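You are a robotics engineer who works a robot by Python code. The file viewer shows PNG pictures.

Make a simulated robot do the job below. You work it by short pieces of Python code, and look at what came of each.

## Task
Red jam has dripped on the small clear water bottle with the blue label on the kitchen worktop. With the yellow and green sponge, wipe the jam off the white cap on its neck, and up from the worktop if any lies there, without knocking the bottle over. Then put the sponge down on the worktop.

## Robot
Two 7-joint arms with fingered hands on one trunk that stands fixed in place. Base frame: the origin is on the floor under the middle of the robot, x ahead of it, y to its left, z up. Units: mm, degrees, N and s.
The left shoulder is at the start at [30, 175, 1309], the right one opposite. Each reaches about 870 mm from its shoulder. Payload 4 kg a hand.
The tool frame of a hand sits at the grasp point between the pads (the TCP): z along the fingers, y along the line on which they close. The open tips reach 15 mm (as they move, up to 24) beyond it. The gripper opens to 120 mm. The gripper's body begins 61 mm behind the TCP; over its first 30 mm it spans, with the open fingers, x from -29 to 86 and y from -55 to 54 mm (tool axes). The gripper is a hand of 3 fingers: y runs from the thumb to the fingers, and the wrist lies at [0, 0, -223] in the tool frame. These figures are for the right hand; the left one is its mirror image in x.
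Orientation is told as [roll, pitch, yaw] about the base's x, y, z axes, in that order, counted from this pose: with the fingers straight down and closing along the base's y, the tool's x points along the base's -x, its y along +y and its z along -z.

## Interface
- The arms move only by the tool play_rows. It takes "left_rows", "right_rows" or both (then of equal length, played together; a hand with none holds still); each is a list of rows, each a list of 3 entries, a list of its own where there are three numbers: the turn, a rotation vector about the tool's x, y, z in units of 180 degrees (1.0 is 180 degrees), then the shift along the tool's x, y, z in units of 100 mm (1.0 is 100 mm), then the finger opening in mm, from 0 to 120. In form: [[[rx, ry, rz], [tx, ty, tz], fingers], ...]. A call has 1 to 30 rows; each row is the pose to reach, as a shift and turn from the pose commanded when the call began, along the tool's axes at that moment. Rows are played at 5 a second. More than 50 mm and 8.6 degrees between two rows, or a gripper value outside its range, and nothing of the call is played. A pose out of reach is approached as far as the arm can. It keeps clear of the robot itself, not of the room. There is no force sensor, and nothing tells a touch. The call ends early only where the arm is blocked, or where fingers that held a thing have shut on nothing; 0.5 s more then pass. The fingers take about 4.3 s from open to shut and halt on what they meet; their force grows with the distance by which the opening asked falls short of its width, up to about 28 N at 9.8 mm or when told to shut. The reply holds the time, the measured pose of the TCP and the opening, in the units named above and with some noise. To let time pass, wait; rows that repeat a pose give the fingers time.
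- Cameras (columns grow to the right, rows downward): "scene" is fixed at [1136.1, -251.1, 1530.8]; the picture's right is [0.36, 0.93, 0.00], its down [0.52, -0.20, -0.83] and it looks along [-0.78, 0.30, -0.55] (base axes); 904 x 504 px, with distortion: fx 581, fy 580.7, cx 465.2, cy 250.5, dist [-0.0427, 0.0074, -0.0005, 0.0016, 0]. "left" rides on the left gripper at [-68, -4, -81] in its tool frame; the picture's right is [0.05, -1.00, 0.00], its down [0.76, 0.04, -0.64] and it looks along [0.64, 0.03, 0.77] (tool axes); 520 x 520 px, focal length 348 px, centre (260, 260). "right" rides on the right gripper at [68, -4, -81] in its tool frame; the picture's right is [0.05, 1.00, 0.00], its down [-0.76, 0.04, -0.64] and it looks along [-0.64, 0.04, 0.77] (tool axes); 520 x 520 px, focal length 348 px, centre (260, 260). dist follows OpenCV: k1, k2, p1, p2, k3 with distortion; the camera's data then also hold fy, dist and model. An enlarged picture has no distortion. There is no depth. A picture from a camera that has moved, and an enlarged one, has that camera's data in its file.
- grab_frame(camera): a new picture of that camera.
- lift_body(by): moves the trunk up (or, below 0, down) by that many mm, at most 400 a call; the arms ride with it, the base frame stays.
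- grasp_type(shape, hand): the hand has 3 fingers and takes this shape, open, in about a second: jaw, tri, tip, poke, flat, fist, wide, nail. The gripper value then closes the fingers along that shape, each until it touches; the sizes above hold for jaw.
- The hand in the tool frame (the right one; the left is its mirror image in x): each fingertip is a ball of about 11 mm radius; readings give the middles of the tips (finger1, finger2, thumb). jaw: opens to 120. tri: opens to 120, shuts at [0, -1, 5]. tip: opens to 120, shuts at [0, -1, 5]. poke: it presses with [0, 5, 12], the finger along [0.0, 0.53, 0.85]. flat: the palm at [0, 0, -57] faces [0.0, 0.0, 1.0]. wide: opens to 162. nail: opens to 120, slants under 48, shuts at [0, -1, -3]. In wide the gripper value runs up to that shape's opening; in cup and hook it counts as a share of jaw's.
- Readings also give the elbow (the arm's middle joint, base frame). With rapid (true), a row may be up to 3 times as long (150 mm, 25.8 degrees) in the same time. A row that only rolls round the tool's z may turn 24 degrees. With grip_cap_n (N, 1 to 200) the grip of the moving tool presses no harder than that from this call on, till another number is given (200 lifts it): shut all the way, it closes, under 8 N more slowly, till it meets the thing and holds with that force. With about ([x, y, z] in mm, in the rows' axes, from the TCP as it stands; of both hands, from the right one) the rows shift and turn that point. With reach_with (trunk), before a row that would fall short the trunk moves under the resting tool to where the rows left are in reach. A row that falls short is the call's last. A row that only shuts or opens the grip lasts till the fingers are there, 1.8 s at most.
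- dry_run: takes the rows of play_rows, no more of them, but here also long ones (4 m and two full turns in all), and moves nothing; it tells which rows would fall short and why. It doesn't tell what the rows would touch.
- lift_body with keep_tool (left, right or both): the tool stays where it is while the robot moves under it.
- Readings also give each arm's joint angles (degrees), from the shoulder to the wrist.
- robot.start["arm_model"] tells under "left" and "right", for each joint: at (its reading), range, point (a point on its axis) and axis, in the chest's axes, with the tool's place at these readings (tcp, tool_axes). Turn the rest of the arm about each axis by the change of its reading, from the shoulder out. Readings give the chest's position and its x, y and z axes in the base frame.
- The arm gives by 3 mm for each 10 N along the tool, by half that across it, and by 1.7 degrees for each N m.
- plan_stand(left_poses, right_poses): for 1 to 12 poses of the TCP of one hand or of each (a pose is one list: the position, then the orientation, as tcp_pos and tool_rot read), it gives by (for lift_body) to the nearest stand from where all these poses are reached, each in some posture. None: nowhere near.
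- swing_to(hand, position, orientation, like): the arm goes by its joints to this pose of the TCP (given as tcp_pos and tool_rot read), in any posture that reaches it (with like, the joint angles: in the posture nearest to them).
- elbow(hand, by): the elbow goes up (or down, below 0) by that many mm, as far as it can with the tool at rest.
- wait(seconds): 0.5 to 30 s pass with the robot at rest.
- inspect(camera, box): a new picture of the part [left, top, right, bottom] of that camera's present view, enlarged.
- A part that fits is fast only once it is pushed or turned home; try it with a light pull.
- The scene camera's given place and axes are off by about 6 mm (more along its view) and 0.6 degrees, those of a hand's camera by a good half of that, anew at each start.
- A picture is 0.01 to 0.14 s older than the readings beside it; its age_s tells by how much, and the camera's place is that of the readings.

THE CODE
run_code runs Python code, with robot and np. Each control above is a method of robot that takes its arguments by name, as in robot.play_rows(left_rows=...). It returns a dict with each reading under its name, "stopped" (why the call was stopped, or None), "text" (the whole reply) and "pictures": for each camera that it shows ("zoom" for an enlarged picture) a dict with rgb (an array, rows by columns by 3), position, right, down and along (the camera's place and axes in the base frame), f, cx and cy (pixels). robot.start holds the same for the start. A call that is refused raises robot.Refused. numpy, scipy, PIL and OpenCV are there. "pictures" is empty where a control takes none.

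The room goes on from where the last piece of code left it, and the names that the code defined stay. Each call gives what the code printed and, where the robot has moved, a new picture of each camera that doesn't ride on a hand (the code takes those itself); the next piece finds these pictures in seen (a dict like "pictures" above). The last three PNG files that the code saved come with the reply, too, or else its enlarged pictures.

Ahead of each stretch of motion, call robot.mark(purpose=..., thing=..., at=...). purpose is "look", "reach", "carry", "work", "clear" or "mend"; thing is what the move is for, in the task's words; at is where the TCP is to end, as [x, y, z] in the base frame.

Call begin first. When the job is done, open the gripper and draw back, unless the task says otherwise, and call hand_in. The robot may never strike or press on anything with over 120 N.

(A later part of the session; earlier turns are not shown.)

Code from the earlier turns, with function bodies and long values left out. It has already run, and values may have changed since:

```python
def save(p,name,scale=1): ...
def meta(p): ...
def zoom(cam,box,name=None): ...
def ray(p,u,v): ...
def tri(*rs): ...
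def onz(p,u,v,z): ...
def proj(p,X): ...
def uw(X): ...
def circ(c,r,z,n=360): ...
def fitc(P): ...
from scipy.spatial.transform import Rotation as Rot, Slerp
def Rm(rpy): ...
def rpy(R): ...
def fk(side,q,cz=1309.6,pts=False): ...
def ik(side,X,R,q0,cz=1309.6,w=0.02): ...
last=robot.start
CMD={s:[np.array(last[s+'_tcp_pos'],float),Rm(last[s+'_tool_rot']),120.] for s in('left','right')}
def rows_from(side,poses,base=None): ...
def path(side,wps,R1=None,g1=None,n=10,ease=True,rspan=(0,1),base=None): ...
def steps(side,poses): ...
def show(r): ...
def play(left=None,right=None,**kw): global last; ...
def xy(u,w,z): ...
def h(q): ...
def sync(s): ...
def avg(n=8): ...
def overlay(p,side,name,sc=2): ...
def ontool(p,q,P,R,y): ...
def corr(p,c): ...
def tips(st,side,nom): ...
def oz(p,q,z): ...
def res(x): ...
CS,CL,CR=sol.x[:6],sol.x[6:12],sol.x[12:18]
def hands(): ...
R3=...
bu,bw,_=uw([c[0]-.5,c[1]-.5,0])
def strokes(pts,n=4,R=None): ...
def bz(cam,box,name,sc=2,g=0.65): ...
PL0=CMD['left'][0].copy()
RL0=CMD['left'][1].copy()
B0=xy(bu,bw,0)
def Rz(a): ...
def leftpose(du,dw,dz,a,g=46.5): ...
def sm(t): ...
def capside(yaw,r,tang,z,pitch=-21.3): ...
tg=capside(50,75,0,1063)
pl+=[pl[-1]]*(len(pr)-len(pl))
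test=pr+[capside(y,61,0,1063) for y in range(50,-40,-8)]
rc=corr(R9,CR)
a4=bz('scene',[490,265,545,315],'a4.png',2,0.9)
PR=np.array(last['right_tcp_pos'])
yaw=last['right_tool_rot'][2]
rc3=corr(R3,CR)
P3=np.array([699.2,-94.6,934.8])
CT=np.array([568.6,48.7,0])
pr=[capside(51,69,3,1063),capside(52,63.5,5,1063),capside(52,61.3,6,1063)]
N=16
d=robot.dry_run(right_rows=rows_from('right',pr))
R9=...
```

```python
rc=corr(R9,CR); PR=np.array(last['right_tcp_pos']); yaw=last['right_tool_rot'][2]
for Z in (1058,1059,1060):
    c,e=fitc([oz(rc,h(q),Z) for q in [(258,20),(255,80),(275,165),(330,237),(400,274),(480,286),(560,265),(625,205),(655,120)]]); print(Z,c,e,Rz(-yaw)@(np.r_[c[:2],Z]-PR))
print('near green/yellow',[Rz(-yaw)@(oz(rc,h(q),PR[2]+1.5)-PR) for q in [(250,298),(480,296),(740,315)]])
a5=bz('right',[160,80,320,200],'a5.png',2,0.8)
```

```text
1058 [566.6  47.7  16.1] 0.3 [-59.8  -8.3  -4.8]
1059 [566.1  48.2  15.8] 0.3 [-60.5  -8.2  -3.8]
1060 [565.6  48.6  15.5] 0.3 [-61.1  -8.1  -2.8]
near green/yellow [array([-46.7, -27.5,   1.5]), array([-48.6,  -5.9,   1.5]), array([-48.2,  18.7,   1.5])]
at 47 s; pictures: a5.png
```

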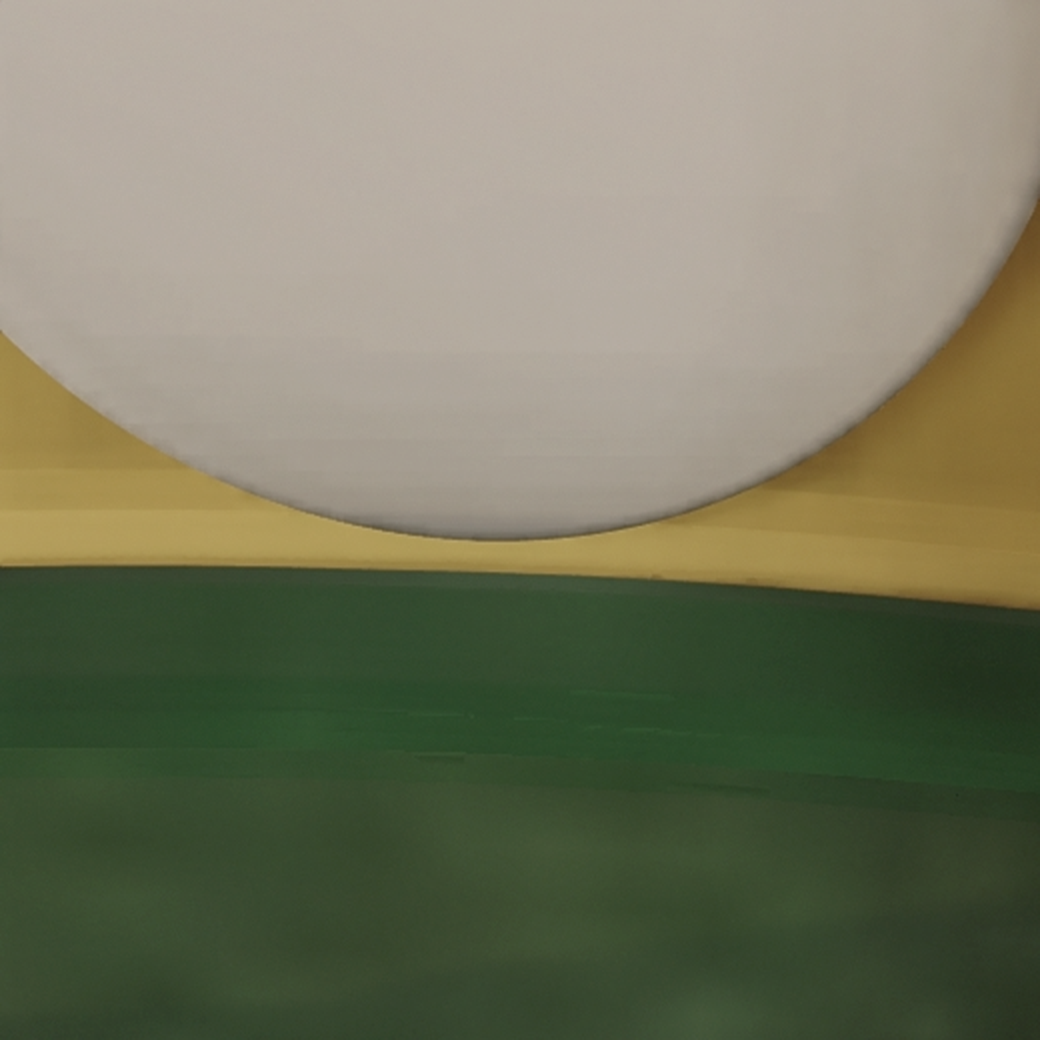

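```python
ac=corr(a4,CS)
cc,_=fitc([oz(ac,h(q),1059) for q in [(672,350),(720,272),(810,235),(900,228),(1020,252),(1110,320),(1142,395),(1080,475),(930,508),(790,480),(700,415)]]); print('cap by scene',cc)
# shoulder profile from the silhouette
for q in [(665,632),(600,722),(550,790),(1110,665),(1160,750),(1200,830)]:
    o,d=ray(ac,*h(q)); t=((cc[:2]-o[:2])@d[:2])/(d[:2]@d[:2]); X=o+t*d; print('sil r,z',np.linalg.norm(X[:2]-cc[:2]).round(1),X[2].round(1))
def rsh(z): return np.interp(z,[1000,1015,1040],[28.3,24.4,14.0])
for q in [(997,794),(1106,718),(560,862)]:
    for z in np.arange(1045,1000,-.2):
        X=oz(ac,h(q),z); v=X[:2]-cc[:2]
        if np.linalg.norm(v)<rsh(z)+1: print('drip',z.round(1),np.linalg.norm(v).round(1),np.degrees(np.arctan2(v[1],v[0])).round(0)); break
pr=[];N=18
for i in range(1,N+1):
    y=-35+87*i/N
    pr.append(capside(y,57.5+2.7*(52-y)/87,6+8*np.sin(np.pi*i/2.25),1063))
print(steps('right',pr))
d=robot.dry_run(right_rows=rows_from('right',pr)); print(d['text'])
if 'every row' in d['text']:
    robot.mark(purpose='work',thing='wipe the jam smear off the back side of the white cap',at=pr[-1][0].round(1).tolist())
    play(None,pr); print(Rz(-52)@(np.array(last['right_tcp_pos'])-CT))
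    R9=bz('right',[0,0,520,520],'R9.png',2,0.7)
    L9=bz('left',[0,0,520,520],'L9.png',2,0.7)
    a6=bz('scene',[490,265,545,315],'a6.png',2,0.9)
```

```text
cap by scene [566.9  48.6  15.8]
sil r,z 15.5 1035.2
sil r,z 19.8 1027.2
sil r,z 23.0 1021.1
sil r,z 15.1 1034.8
sil r,z 18.9 1027.9
sil r,z 22.0 1021.2
drip 1034.8 17.1 -1.0
drip 1035.8 16.7 35.0
drip 1020.2 23.2 -99.0
(np.float64(15.3), np.float64(4.8))
every row is in reach
right fingertips at the last pose, as now bent (base frame): [[565.0, 111.0, 1053.0], [583.0, 132.0, 1063.0], [629.0, 79.0, 1059.0]]
stopped None clock 51.3 chest [0.2, -0.1, 1310.3]
left [565.3, 49.5, 965.6] [-1.0, -86.6, 1.0] 50.5 err [-1.8 -0.5  0.9] q [-43.2, 106.2, -37.4, 98.8, 41.1, -78.7, 114.3] elb [275.1, -55.1, 1263.7]
right [598.4, 99.7, 1062.6] [0.2, -21.5, 52.0] 43.1 err [-0.9  2.  -0.4] q [-8.8, 68.5, 18.9, 71.5, -42.0, 36.0, -96.8] elb [348.4, -146.9, 1411.0]
[  58.5    7.9 1062.6]
at 52 s; pictures: scene, R9.png, L9.png, a6.png
```

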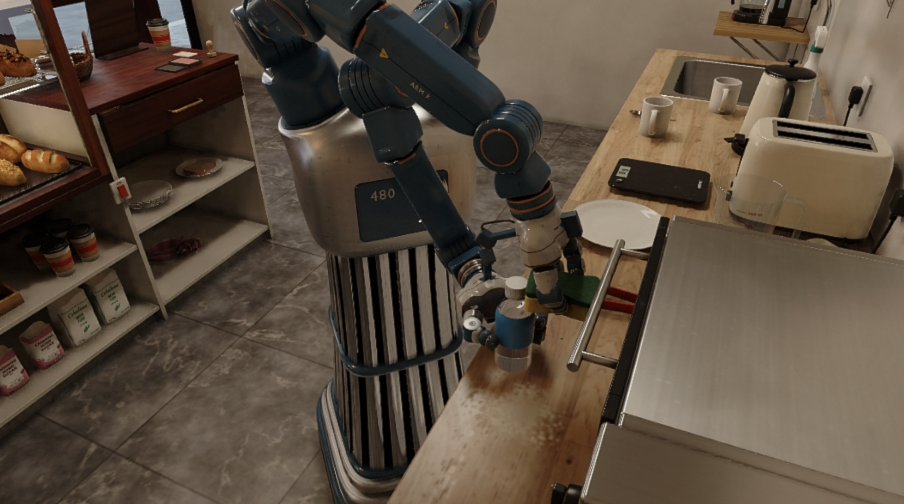

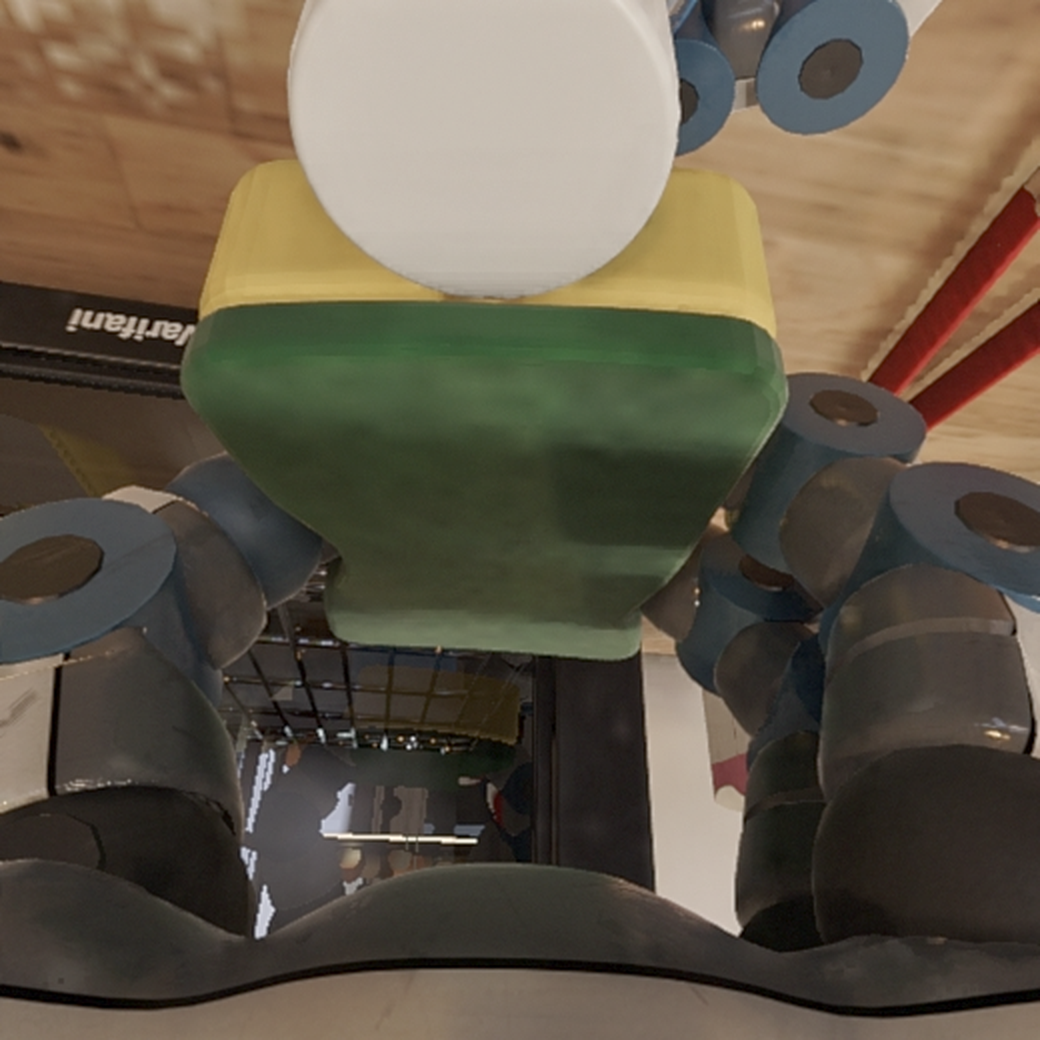

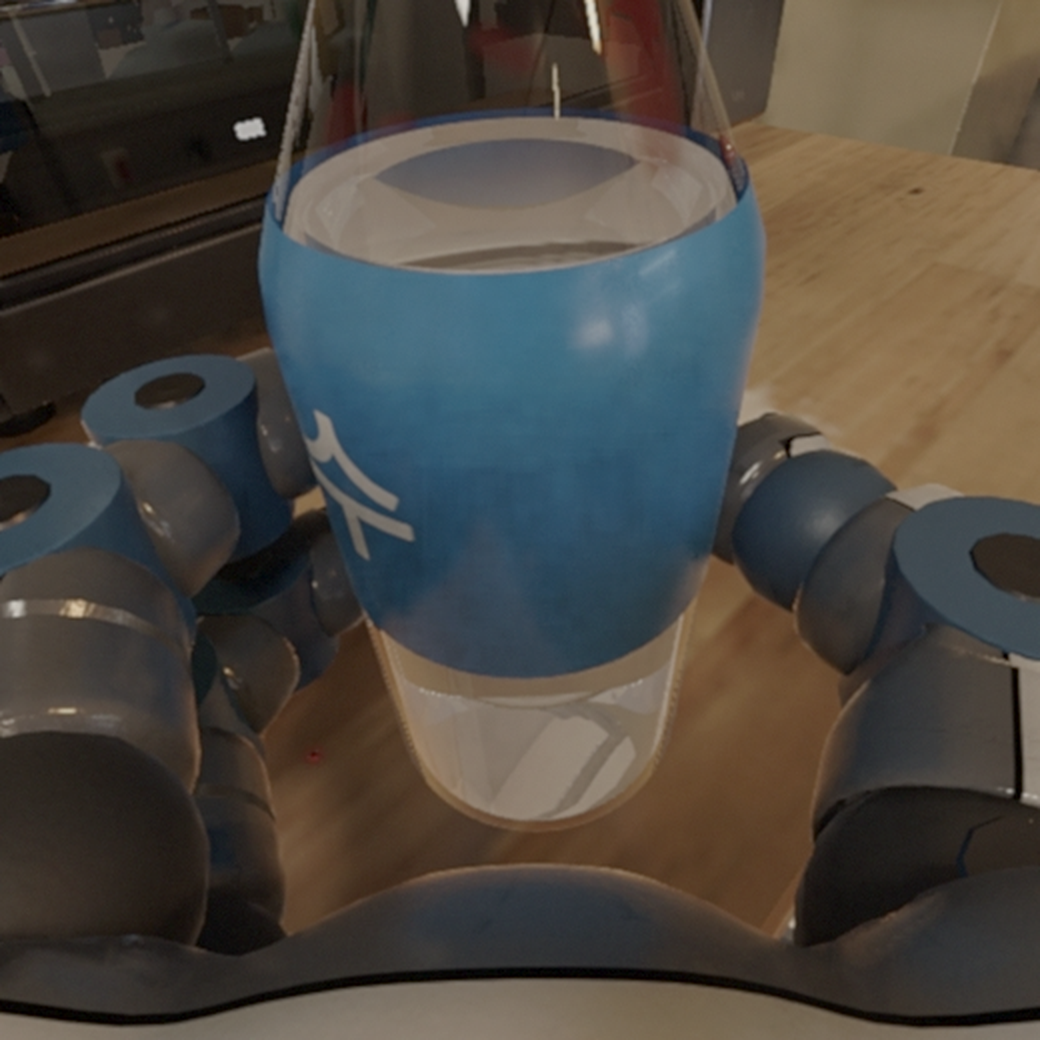

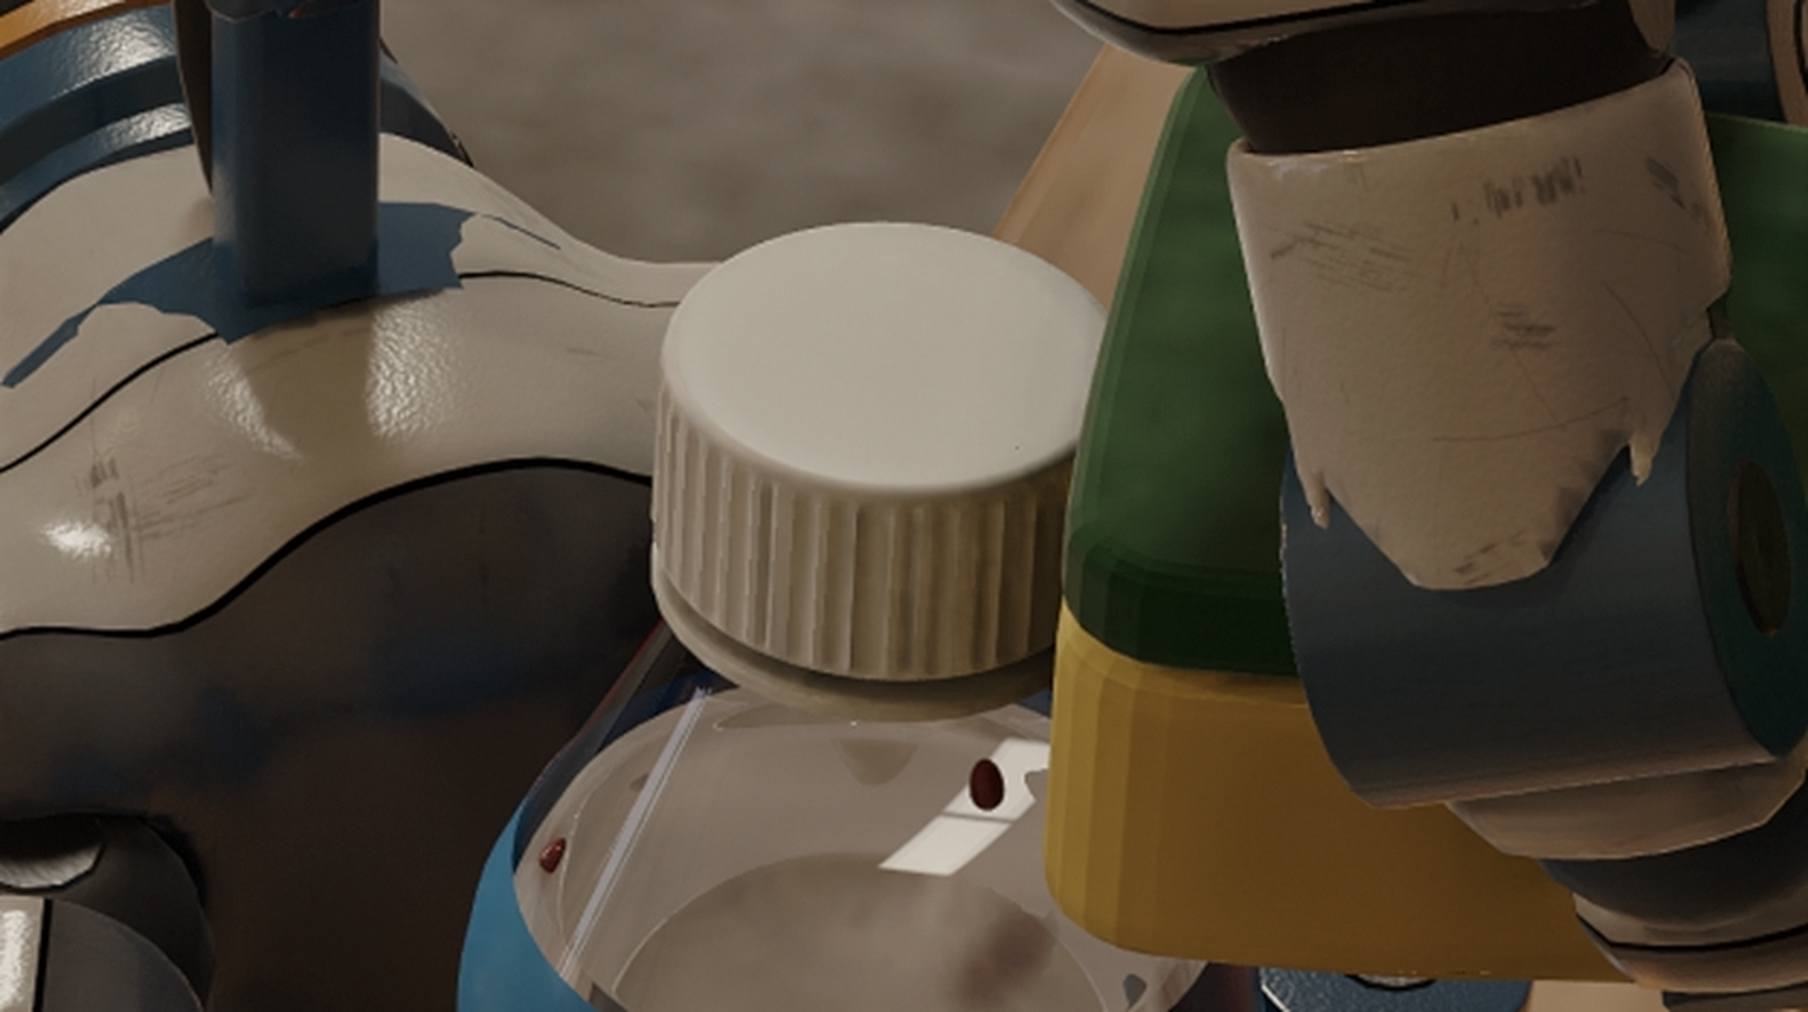

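```python
pr=[];N=11
for i in range(1,N+1):
    y=52-60*i/N
    pr.append(capside(y,57.5+2.7*(52-y)/87,5-7*np.sin(np.pi*i/2.2),1063-9.5*min(1,i/2)))
pr+=[capside(-7,65,5,1058),capside(-4,70,5,1072),capside(1,68,5,1090)]
HOV=xy(440,-385,1115)
pr+=path('right',[capside(10,50,2,1108)[0],HOV],Rm([0,-9.5,45]),n=7,base=pr[-1],ease=False)
print(steps('right',pr),[uw(p[0]) for p in pr[-10:]])
d=robot.dry_run(right_rows=rows_from('right',pr)); print(d['text'])
if 'every row' in d['text']:
    robot.mark(purpose='work',thing='wipe the drips under the white cap and lift the sponge off',at=pr[-1][0].round(1).tolist())
    play(None,pr)
    R9=bz('right',[0,0,520,520],'R9.png',2,0.7)
    q=proj(corr(R9,CR),xy(2*603-452,-368,1048))[0]; print(q)
    m1=bz('right',[int(q[0]-42),int(q[1]-42),int(q[0]+42),int(q[1]+42)],'m1.png',2,0.5)
    a6=bz('scene',[490,265,545,315],'a6.png',2,0.9)
```

```text
(np.float64(19.1), np.float64(6.5)) [array([ 480.5, -415.8, 1058. ]), array([ 486.2, -417.2, 1072. ]), array([ 488.9, -411.3, 1090. ]), array([ 486.1, -404.6, 1097.3]), array([ 482.5, -398.6, 1103.9]), array([ 477.2, -393.7, 1109. ]), array([ 469.9, -390.2, 1112.2]), array([ 460.8, -387.8, 1113.9]), array([ 450.7, -386.2, 1114.7]), array([ 440., -385., 1115.])]
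every row is in reach
right fingertips at the last pose, as now bent (base frame): [[550.0, 55.0, 1107.0], [572.0, 76.0, 1112.0], [610.0, 16.0, 1111.0]]
stopped None clock 56.2 chest [0.2, 0.1, 1310.3]
left [565.4, 49.6, 965.5] [-1.3, -86.6, 1.4] 50.1 err [-1.7 -0.4  0.8] q [-43.2, 106.2, -37.4, 98.8, 41.0, -78.6, 114.4] elb [273.6, -51.1, 1263.4]
right [582.7, 41.0, 1116.1] [0.0, -9.4, 45.3] 43.1 err [-0.7  2.1  1.1] q [-11.5, 60.4, 14.3, 72.0, -35.5, 51.8, -94.8] elb [329.9, -154.0, 1461.4]
[257.3 395.8]
at 56 s; pictures: scene, R9.png, m1.png, a6.png
```

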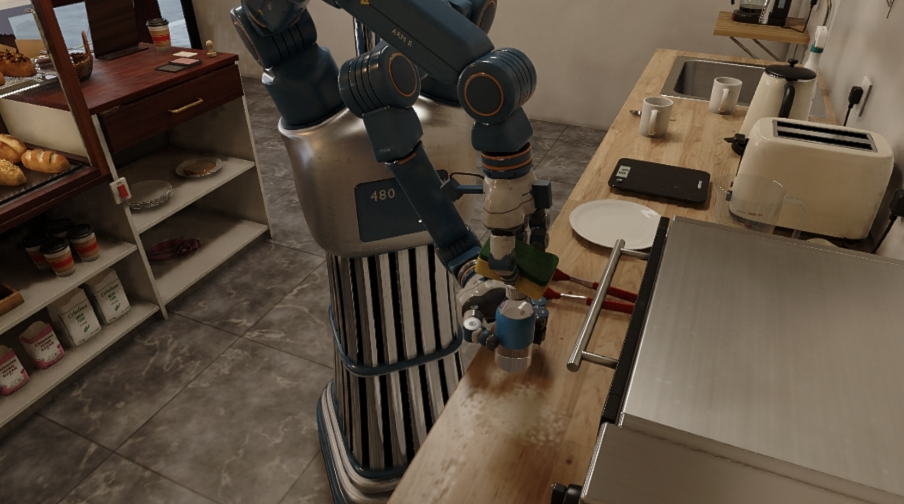

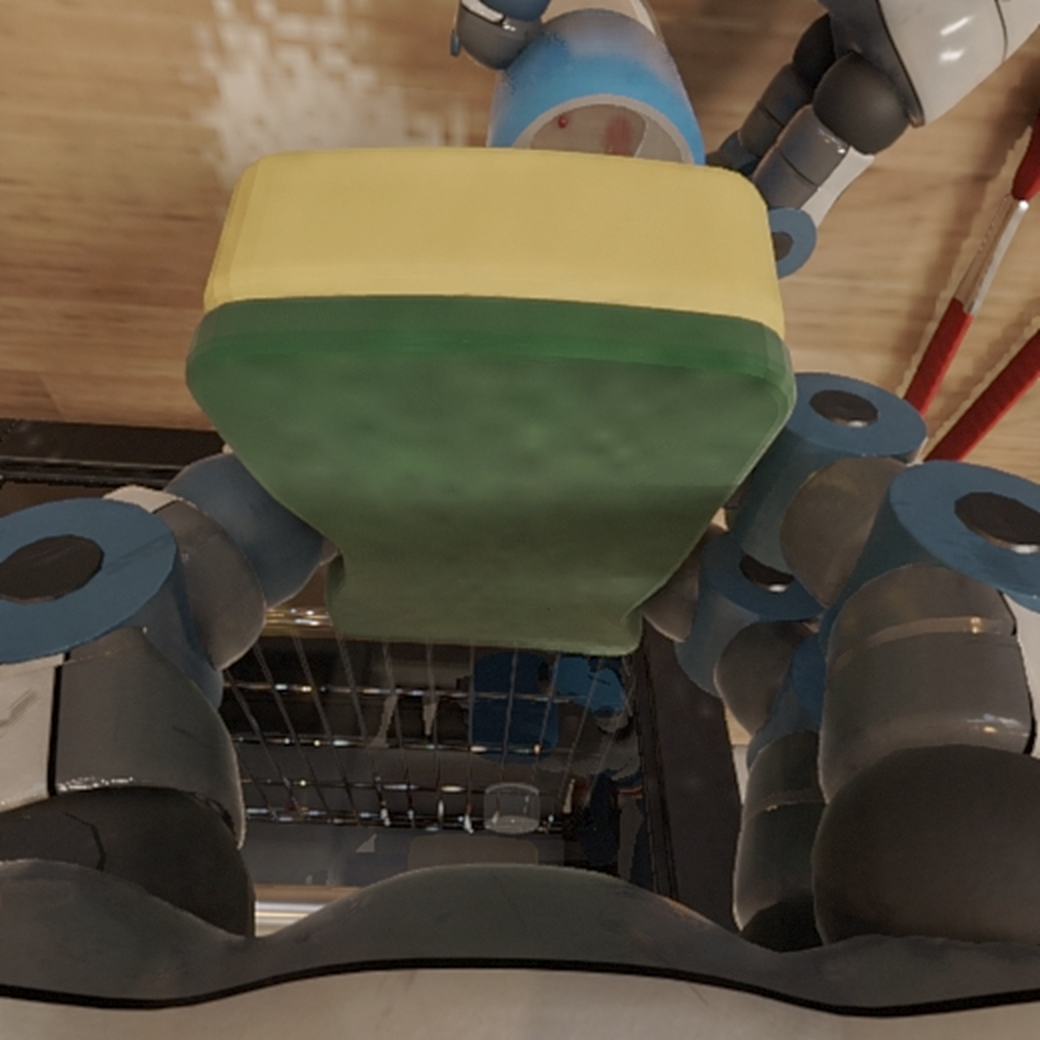

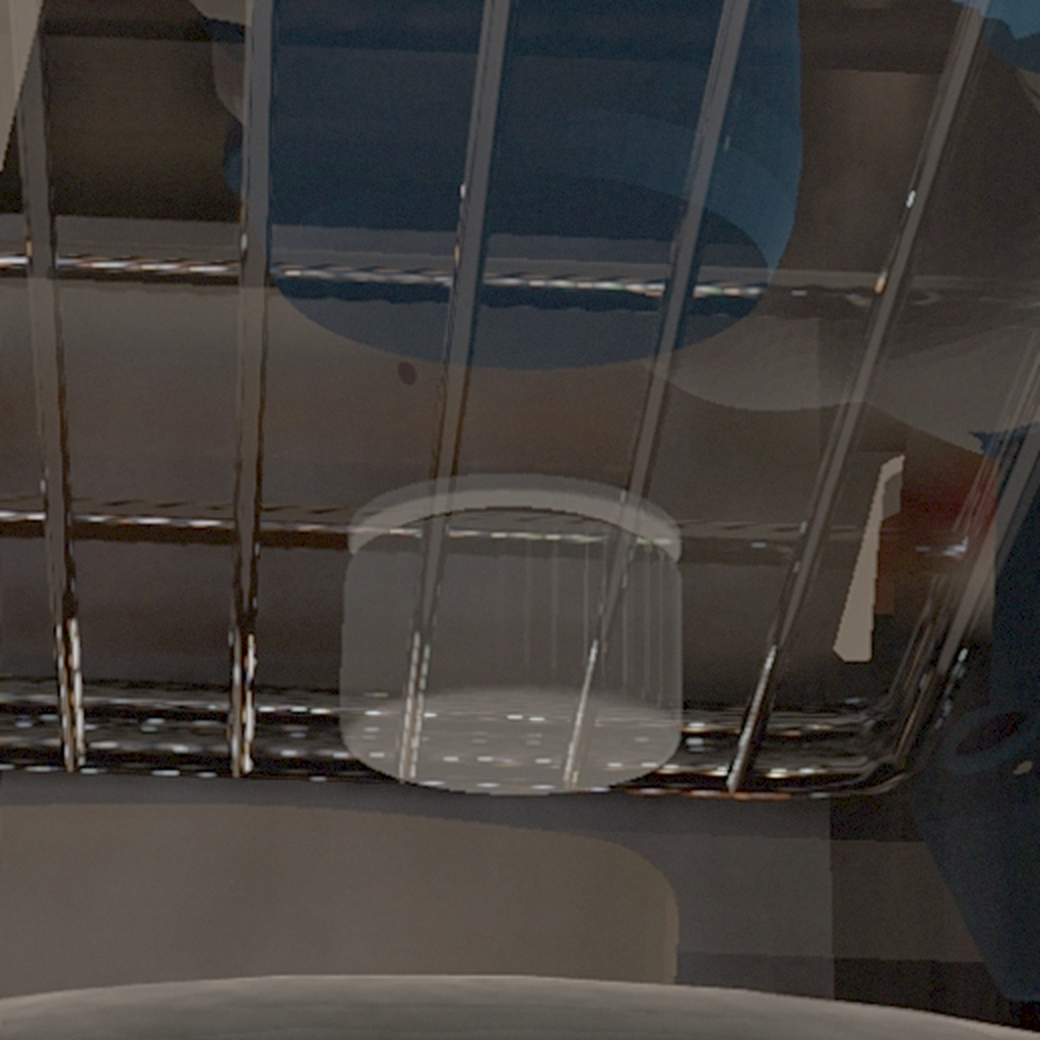

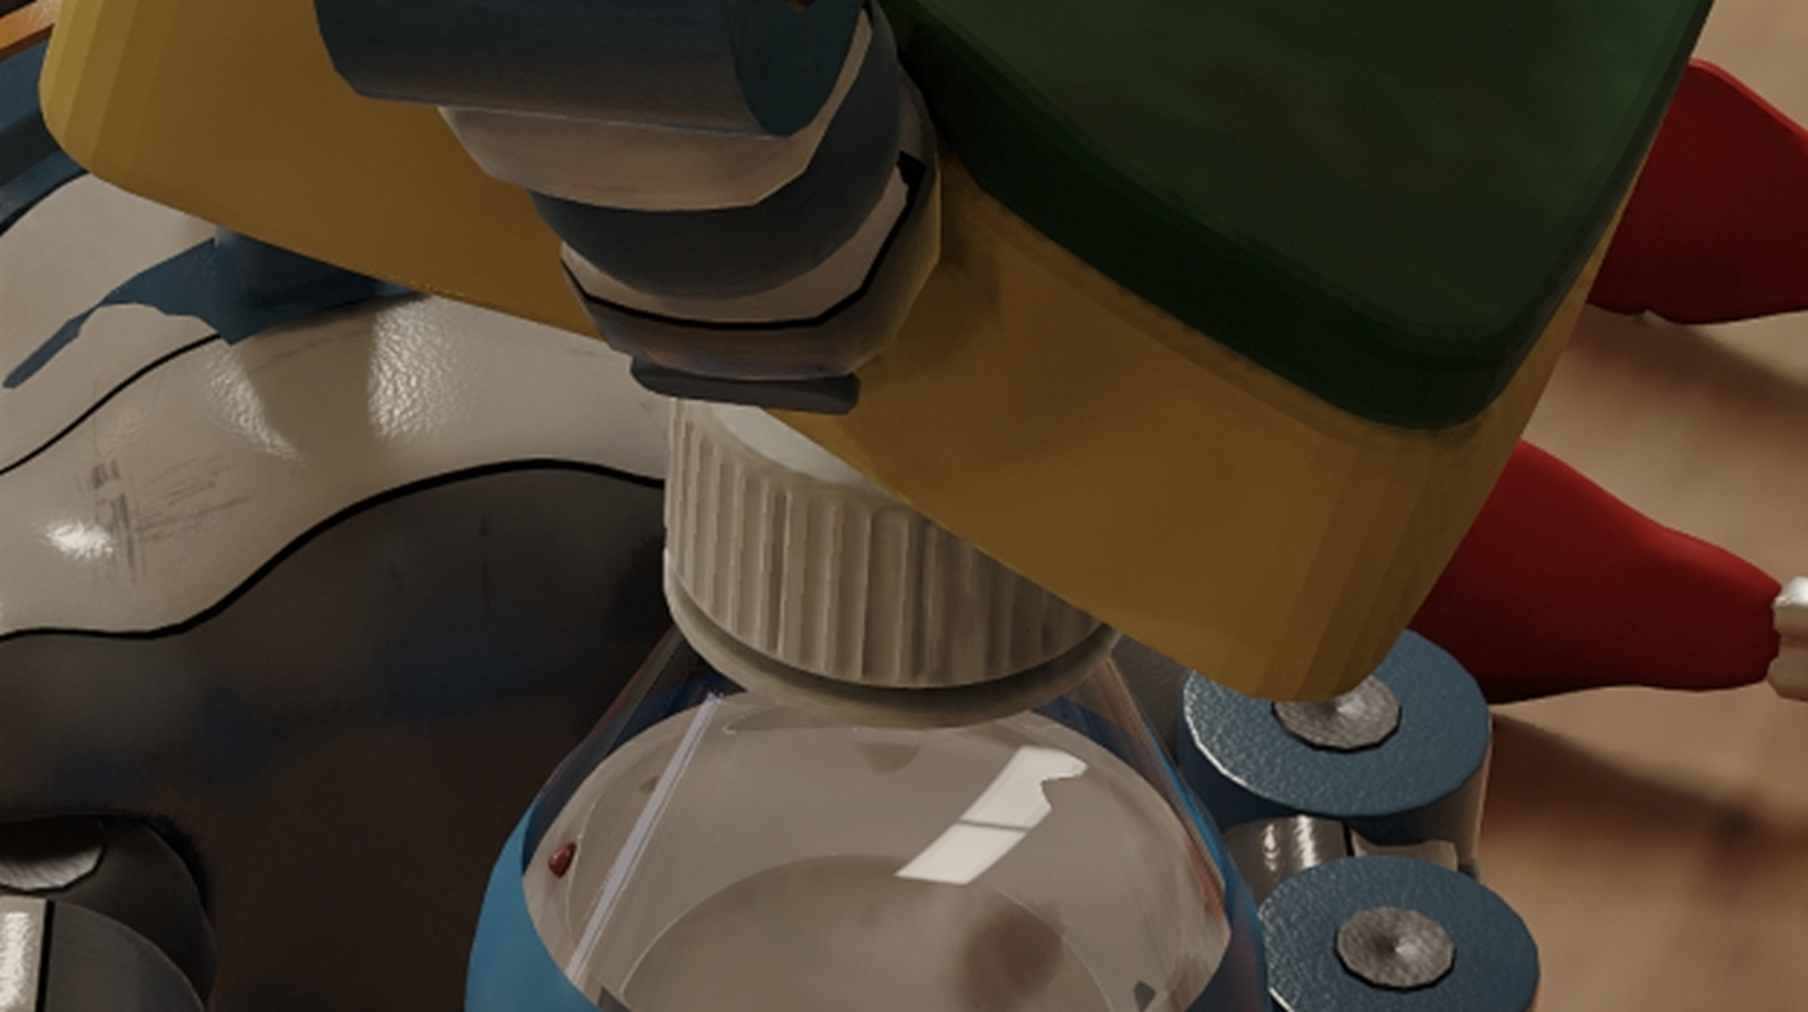

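```python
pl=[leftpose(-62,-35,3,-20)]
for t,dz in zip(np.linspace(0,1,9)[1:],[6,7,7,7,7,6,4.5,2]): s=sm(t); pl.append(leftpose(-62+79*s,-35+21*s,dz,-20+20*s))
pl.append(leftpose(17,-14,0,0))
d=robot.dry_run(left_rows=rows_from('left',pl)); print(d['text'],steps('left',pl))
if 'every row' in d['text']:
    robot.mark(purpose='carry',thing='water bottle, back to its place',at=pl[-1][0].round(1).tolist())
    play(pl,None)
    L9=bz('left',[0,0,520,520],'L9.png',2,0.7)
    R9=bz('right',[0,0,520,520],'R9.png',2,0.7)
    s7=bz('scene',[480,250,640,400],'s7.png',2,0.7)
```

```text
every row is in reach
left fingertips at the last pose, as now bent (base frame): [[599.0, 156.0, 981.0], [597.0, 155.0, 951.0], [621.0, 86.0, 966.0]] (np.float64(14.8), np.float64(3.7))
stopped None clock 59.3 chest [0.4, 0.0, 1309.8]
left [605.8, 119.3, 967.7] [-3.4, -86.6, 23.1] 50.1 err [-1.8 -0.7  3. ] q [-35.8, 103.4, -36.9, 88.6, 55.7, -69.1, 101.7] elb [299.5, -16.0, 1267.4]
right [583.0, 40.9, 1115.7] [0.0, -9.3, 45.2] 43.1 err [-0.4  2.   0.7] q [-11.5, 60.5, 14.3, 71.9, -35.5, 51.9, -94.8] elb [327.9, -155.8, 1458.7]
at 60 s; pictures: scene, L9.png, R9.png, s7.png
```

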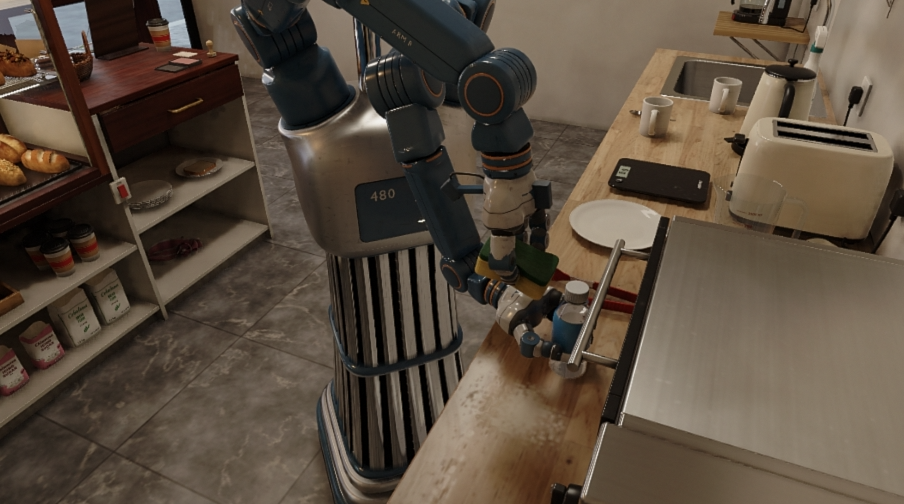

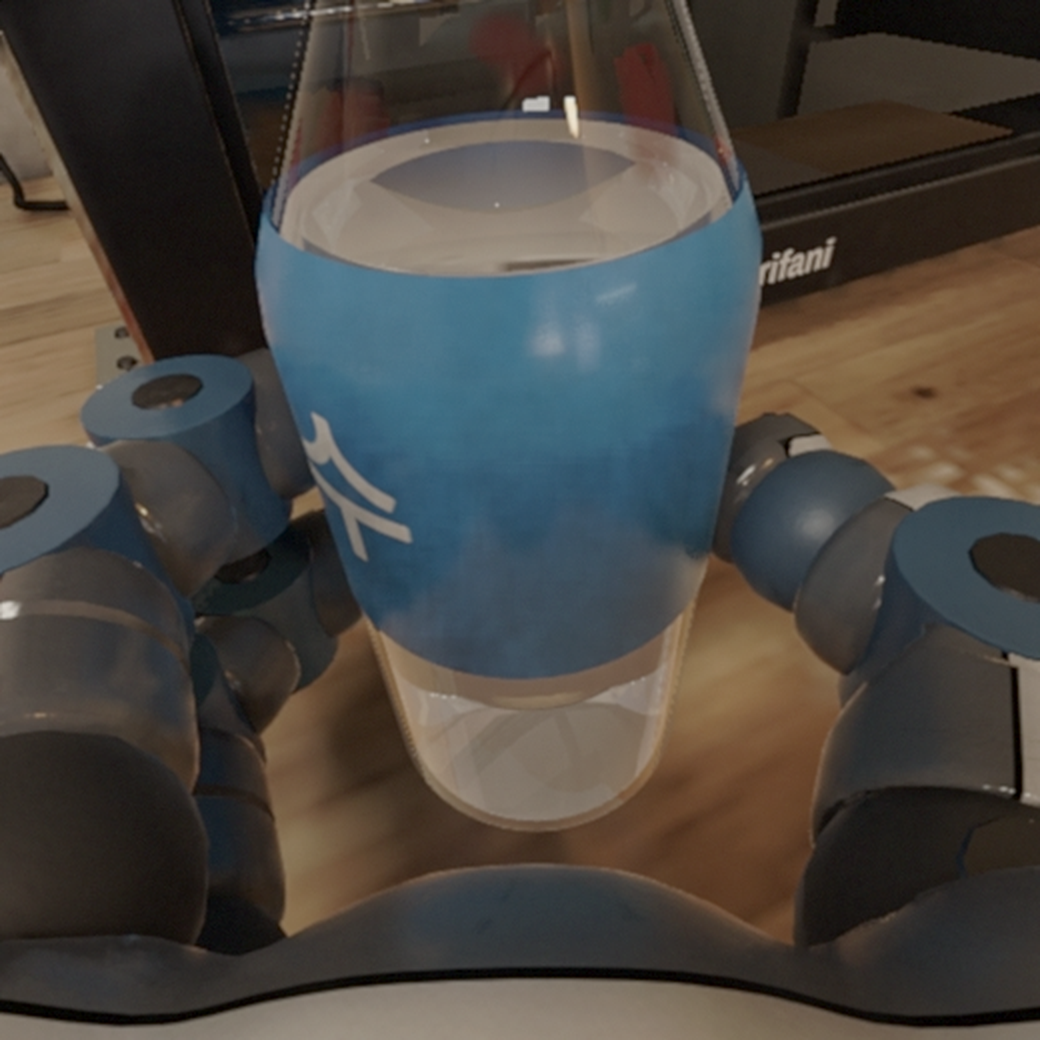

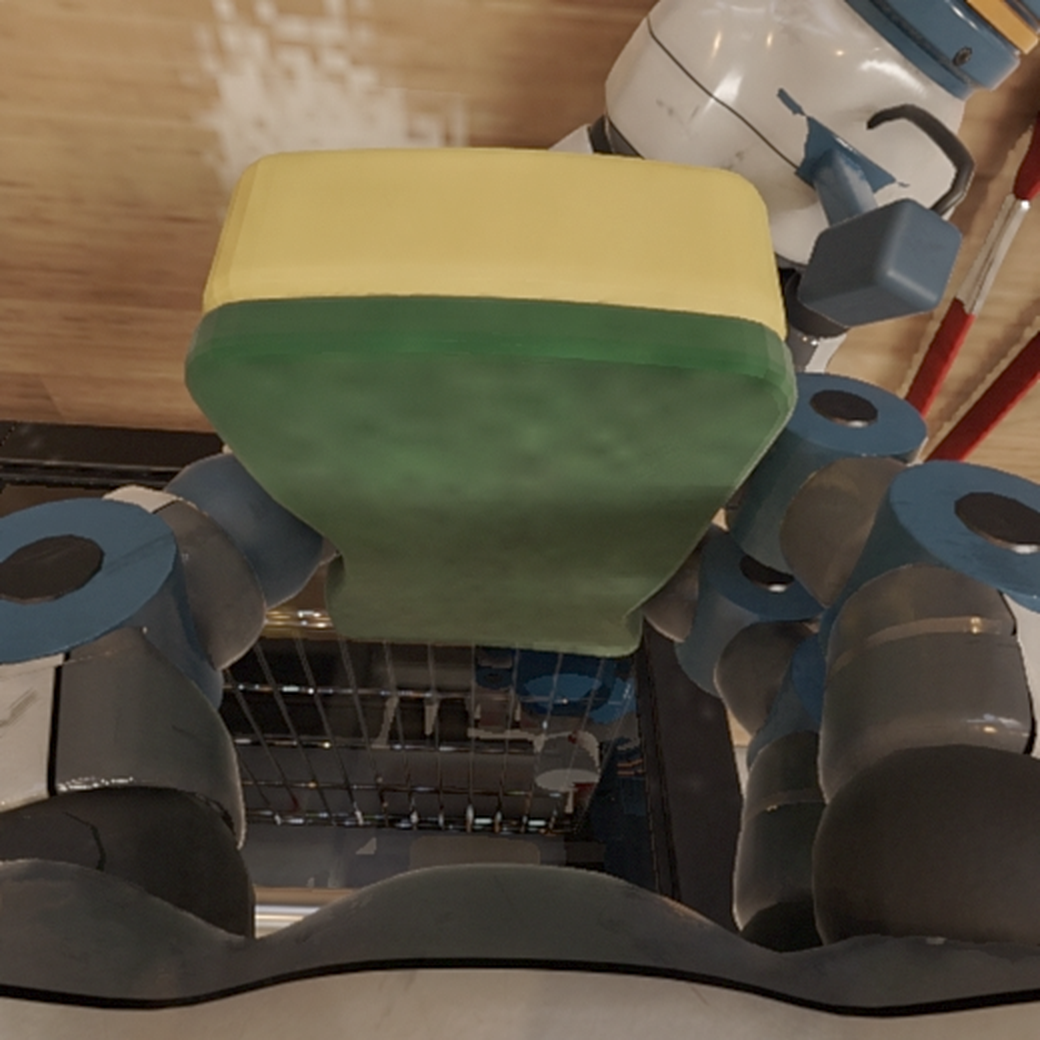

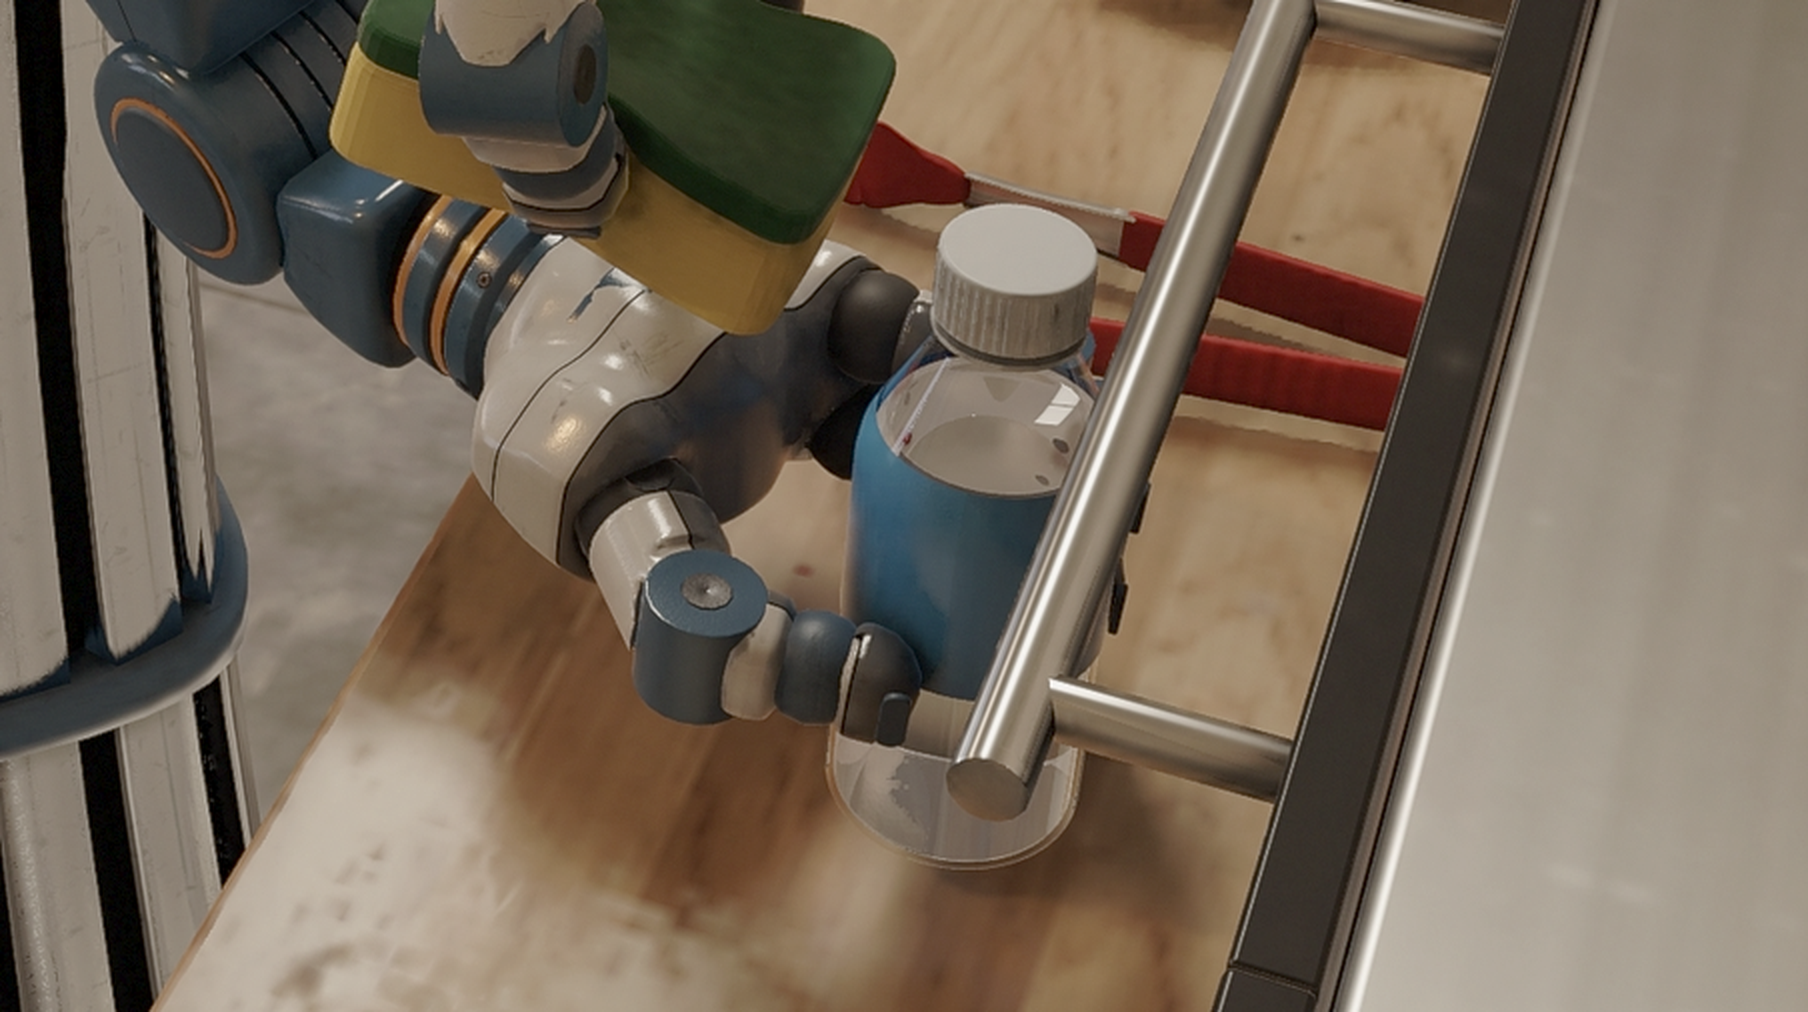

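```python
m1=bz('right',[240,330,326,416],'m1.png',2,0.5)
a6=bz('scene',[550,272,605,322],'a6.png',2,0.9)
a2=bz('left',[130,0,390,260],'a2.png')
```

```text
at 60 s; pictures: m1.png, a6.png, a2.png
```

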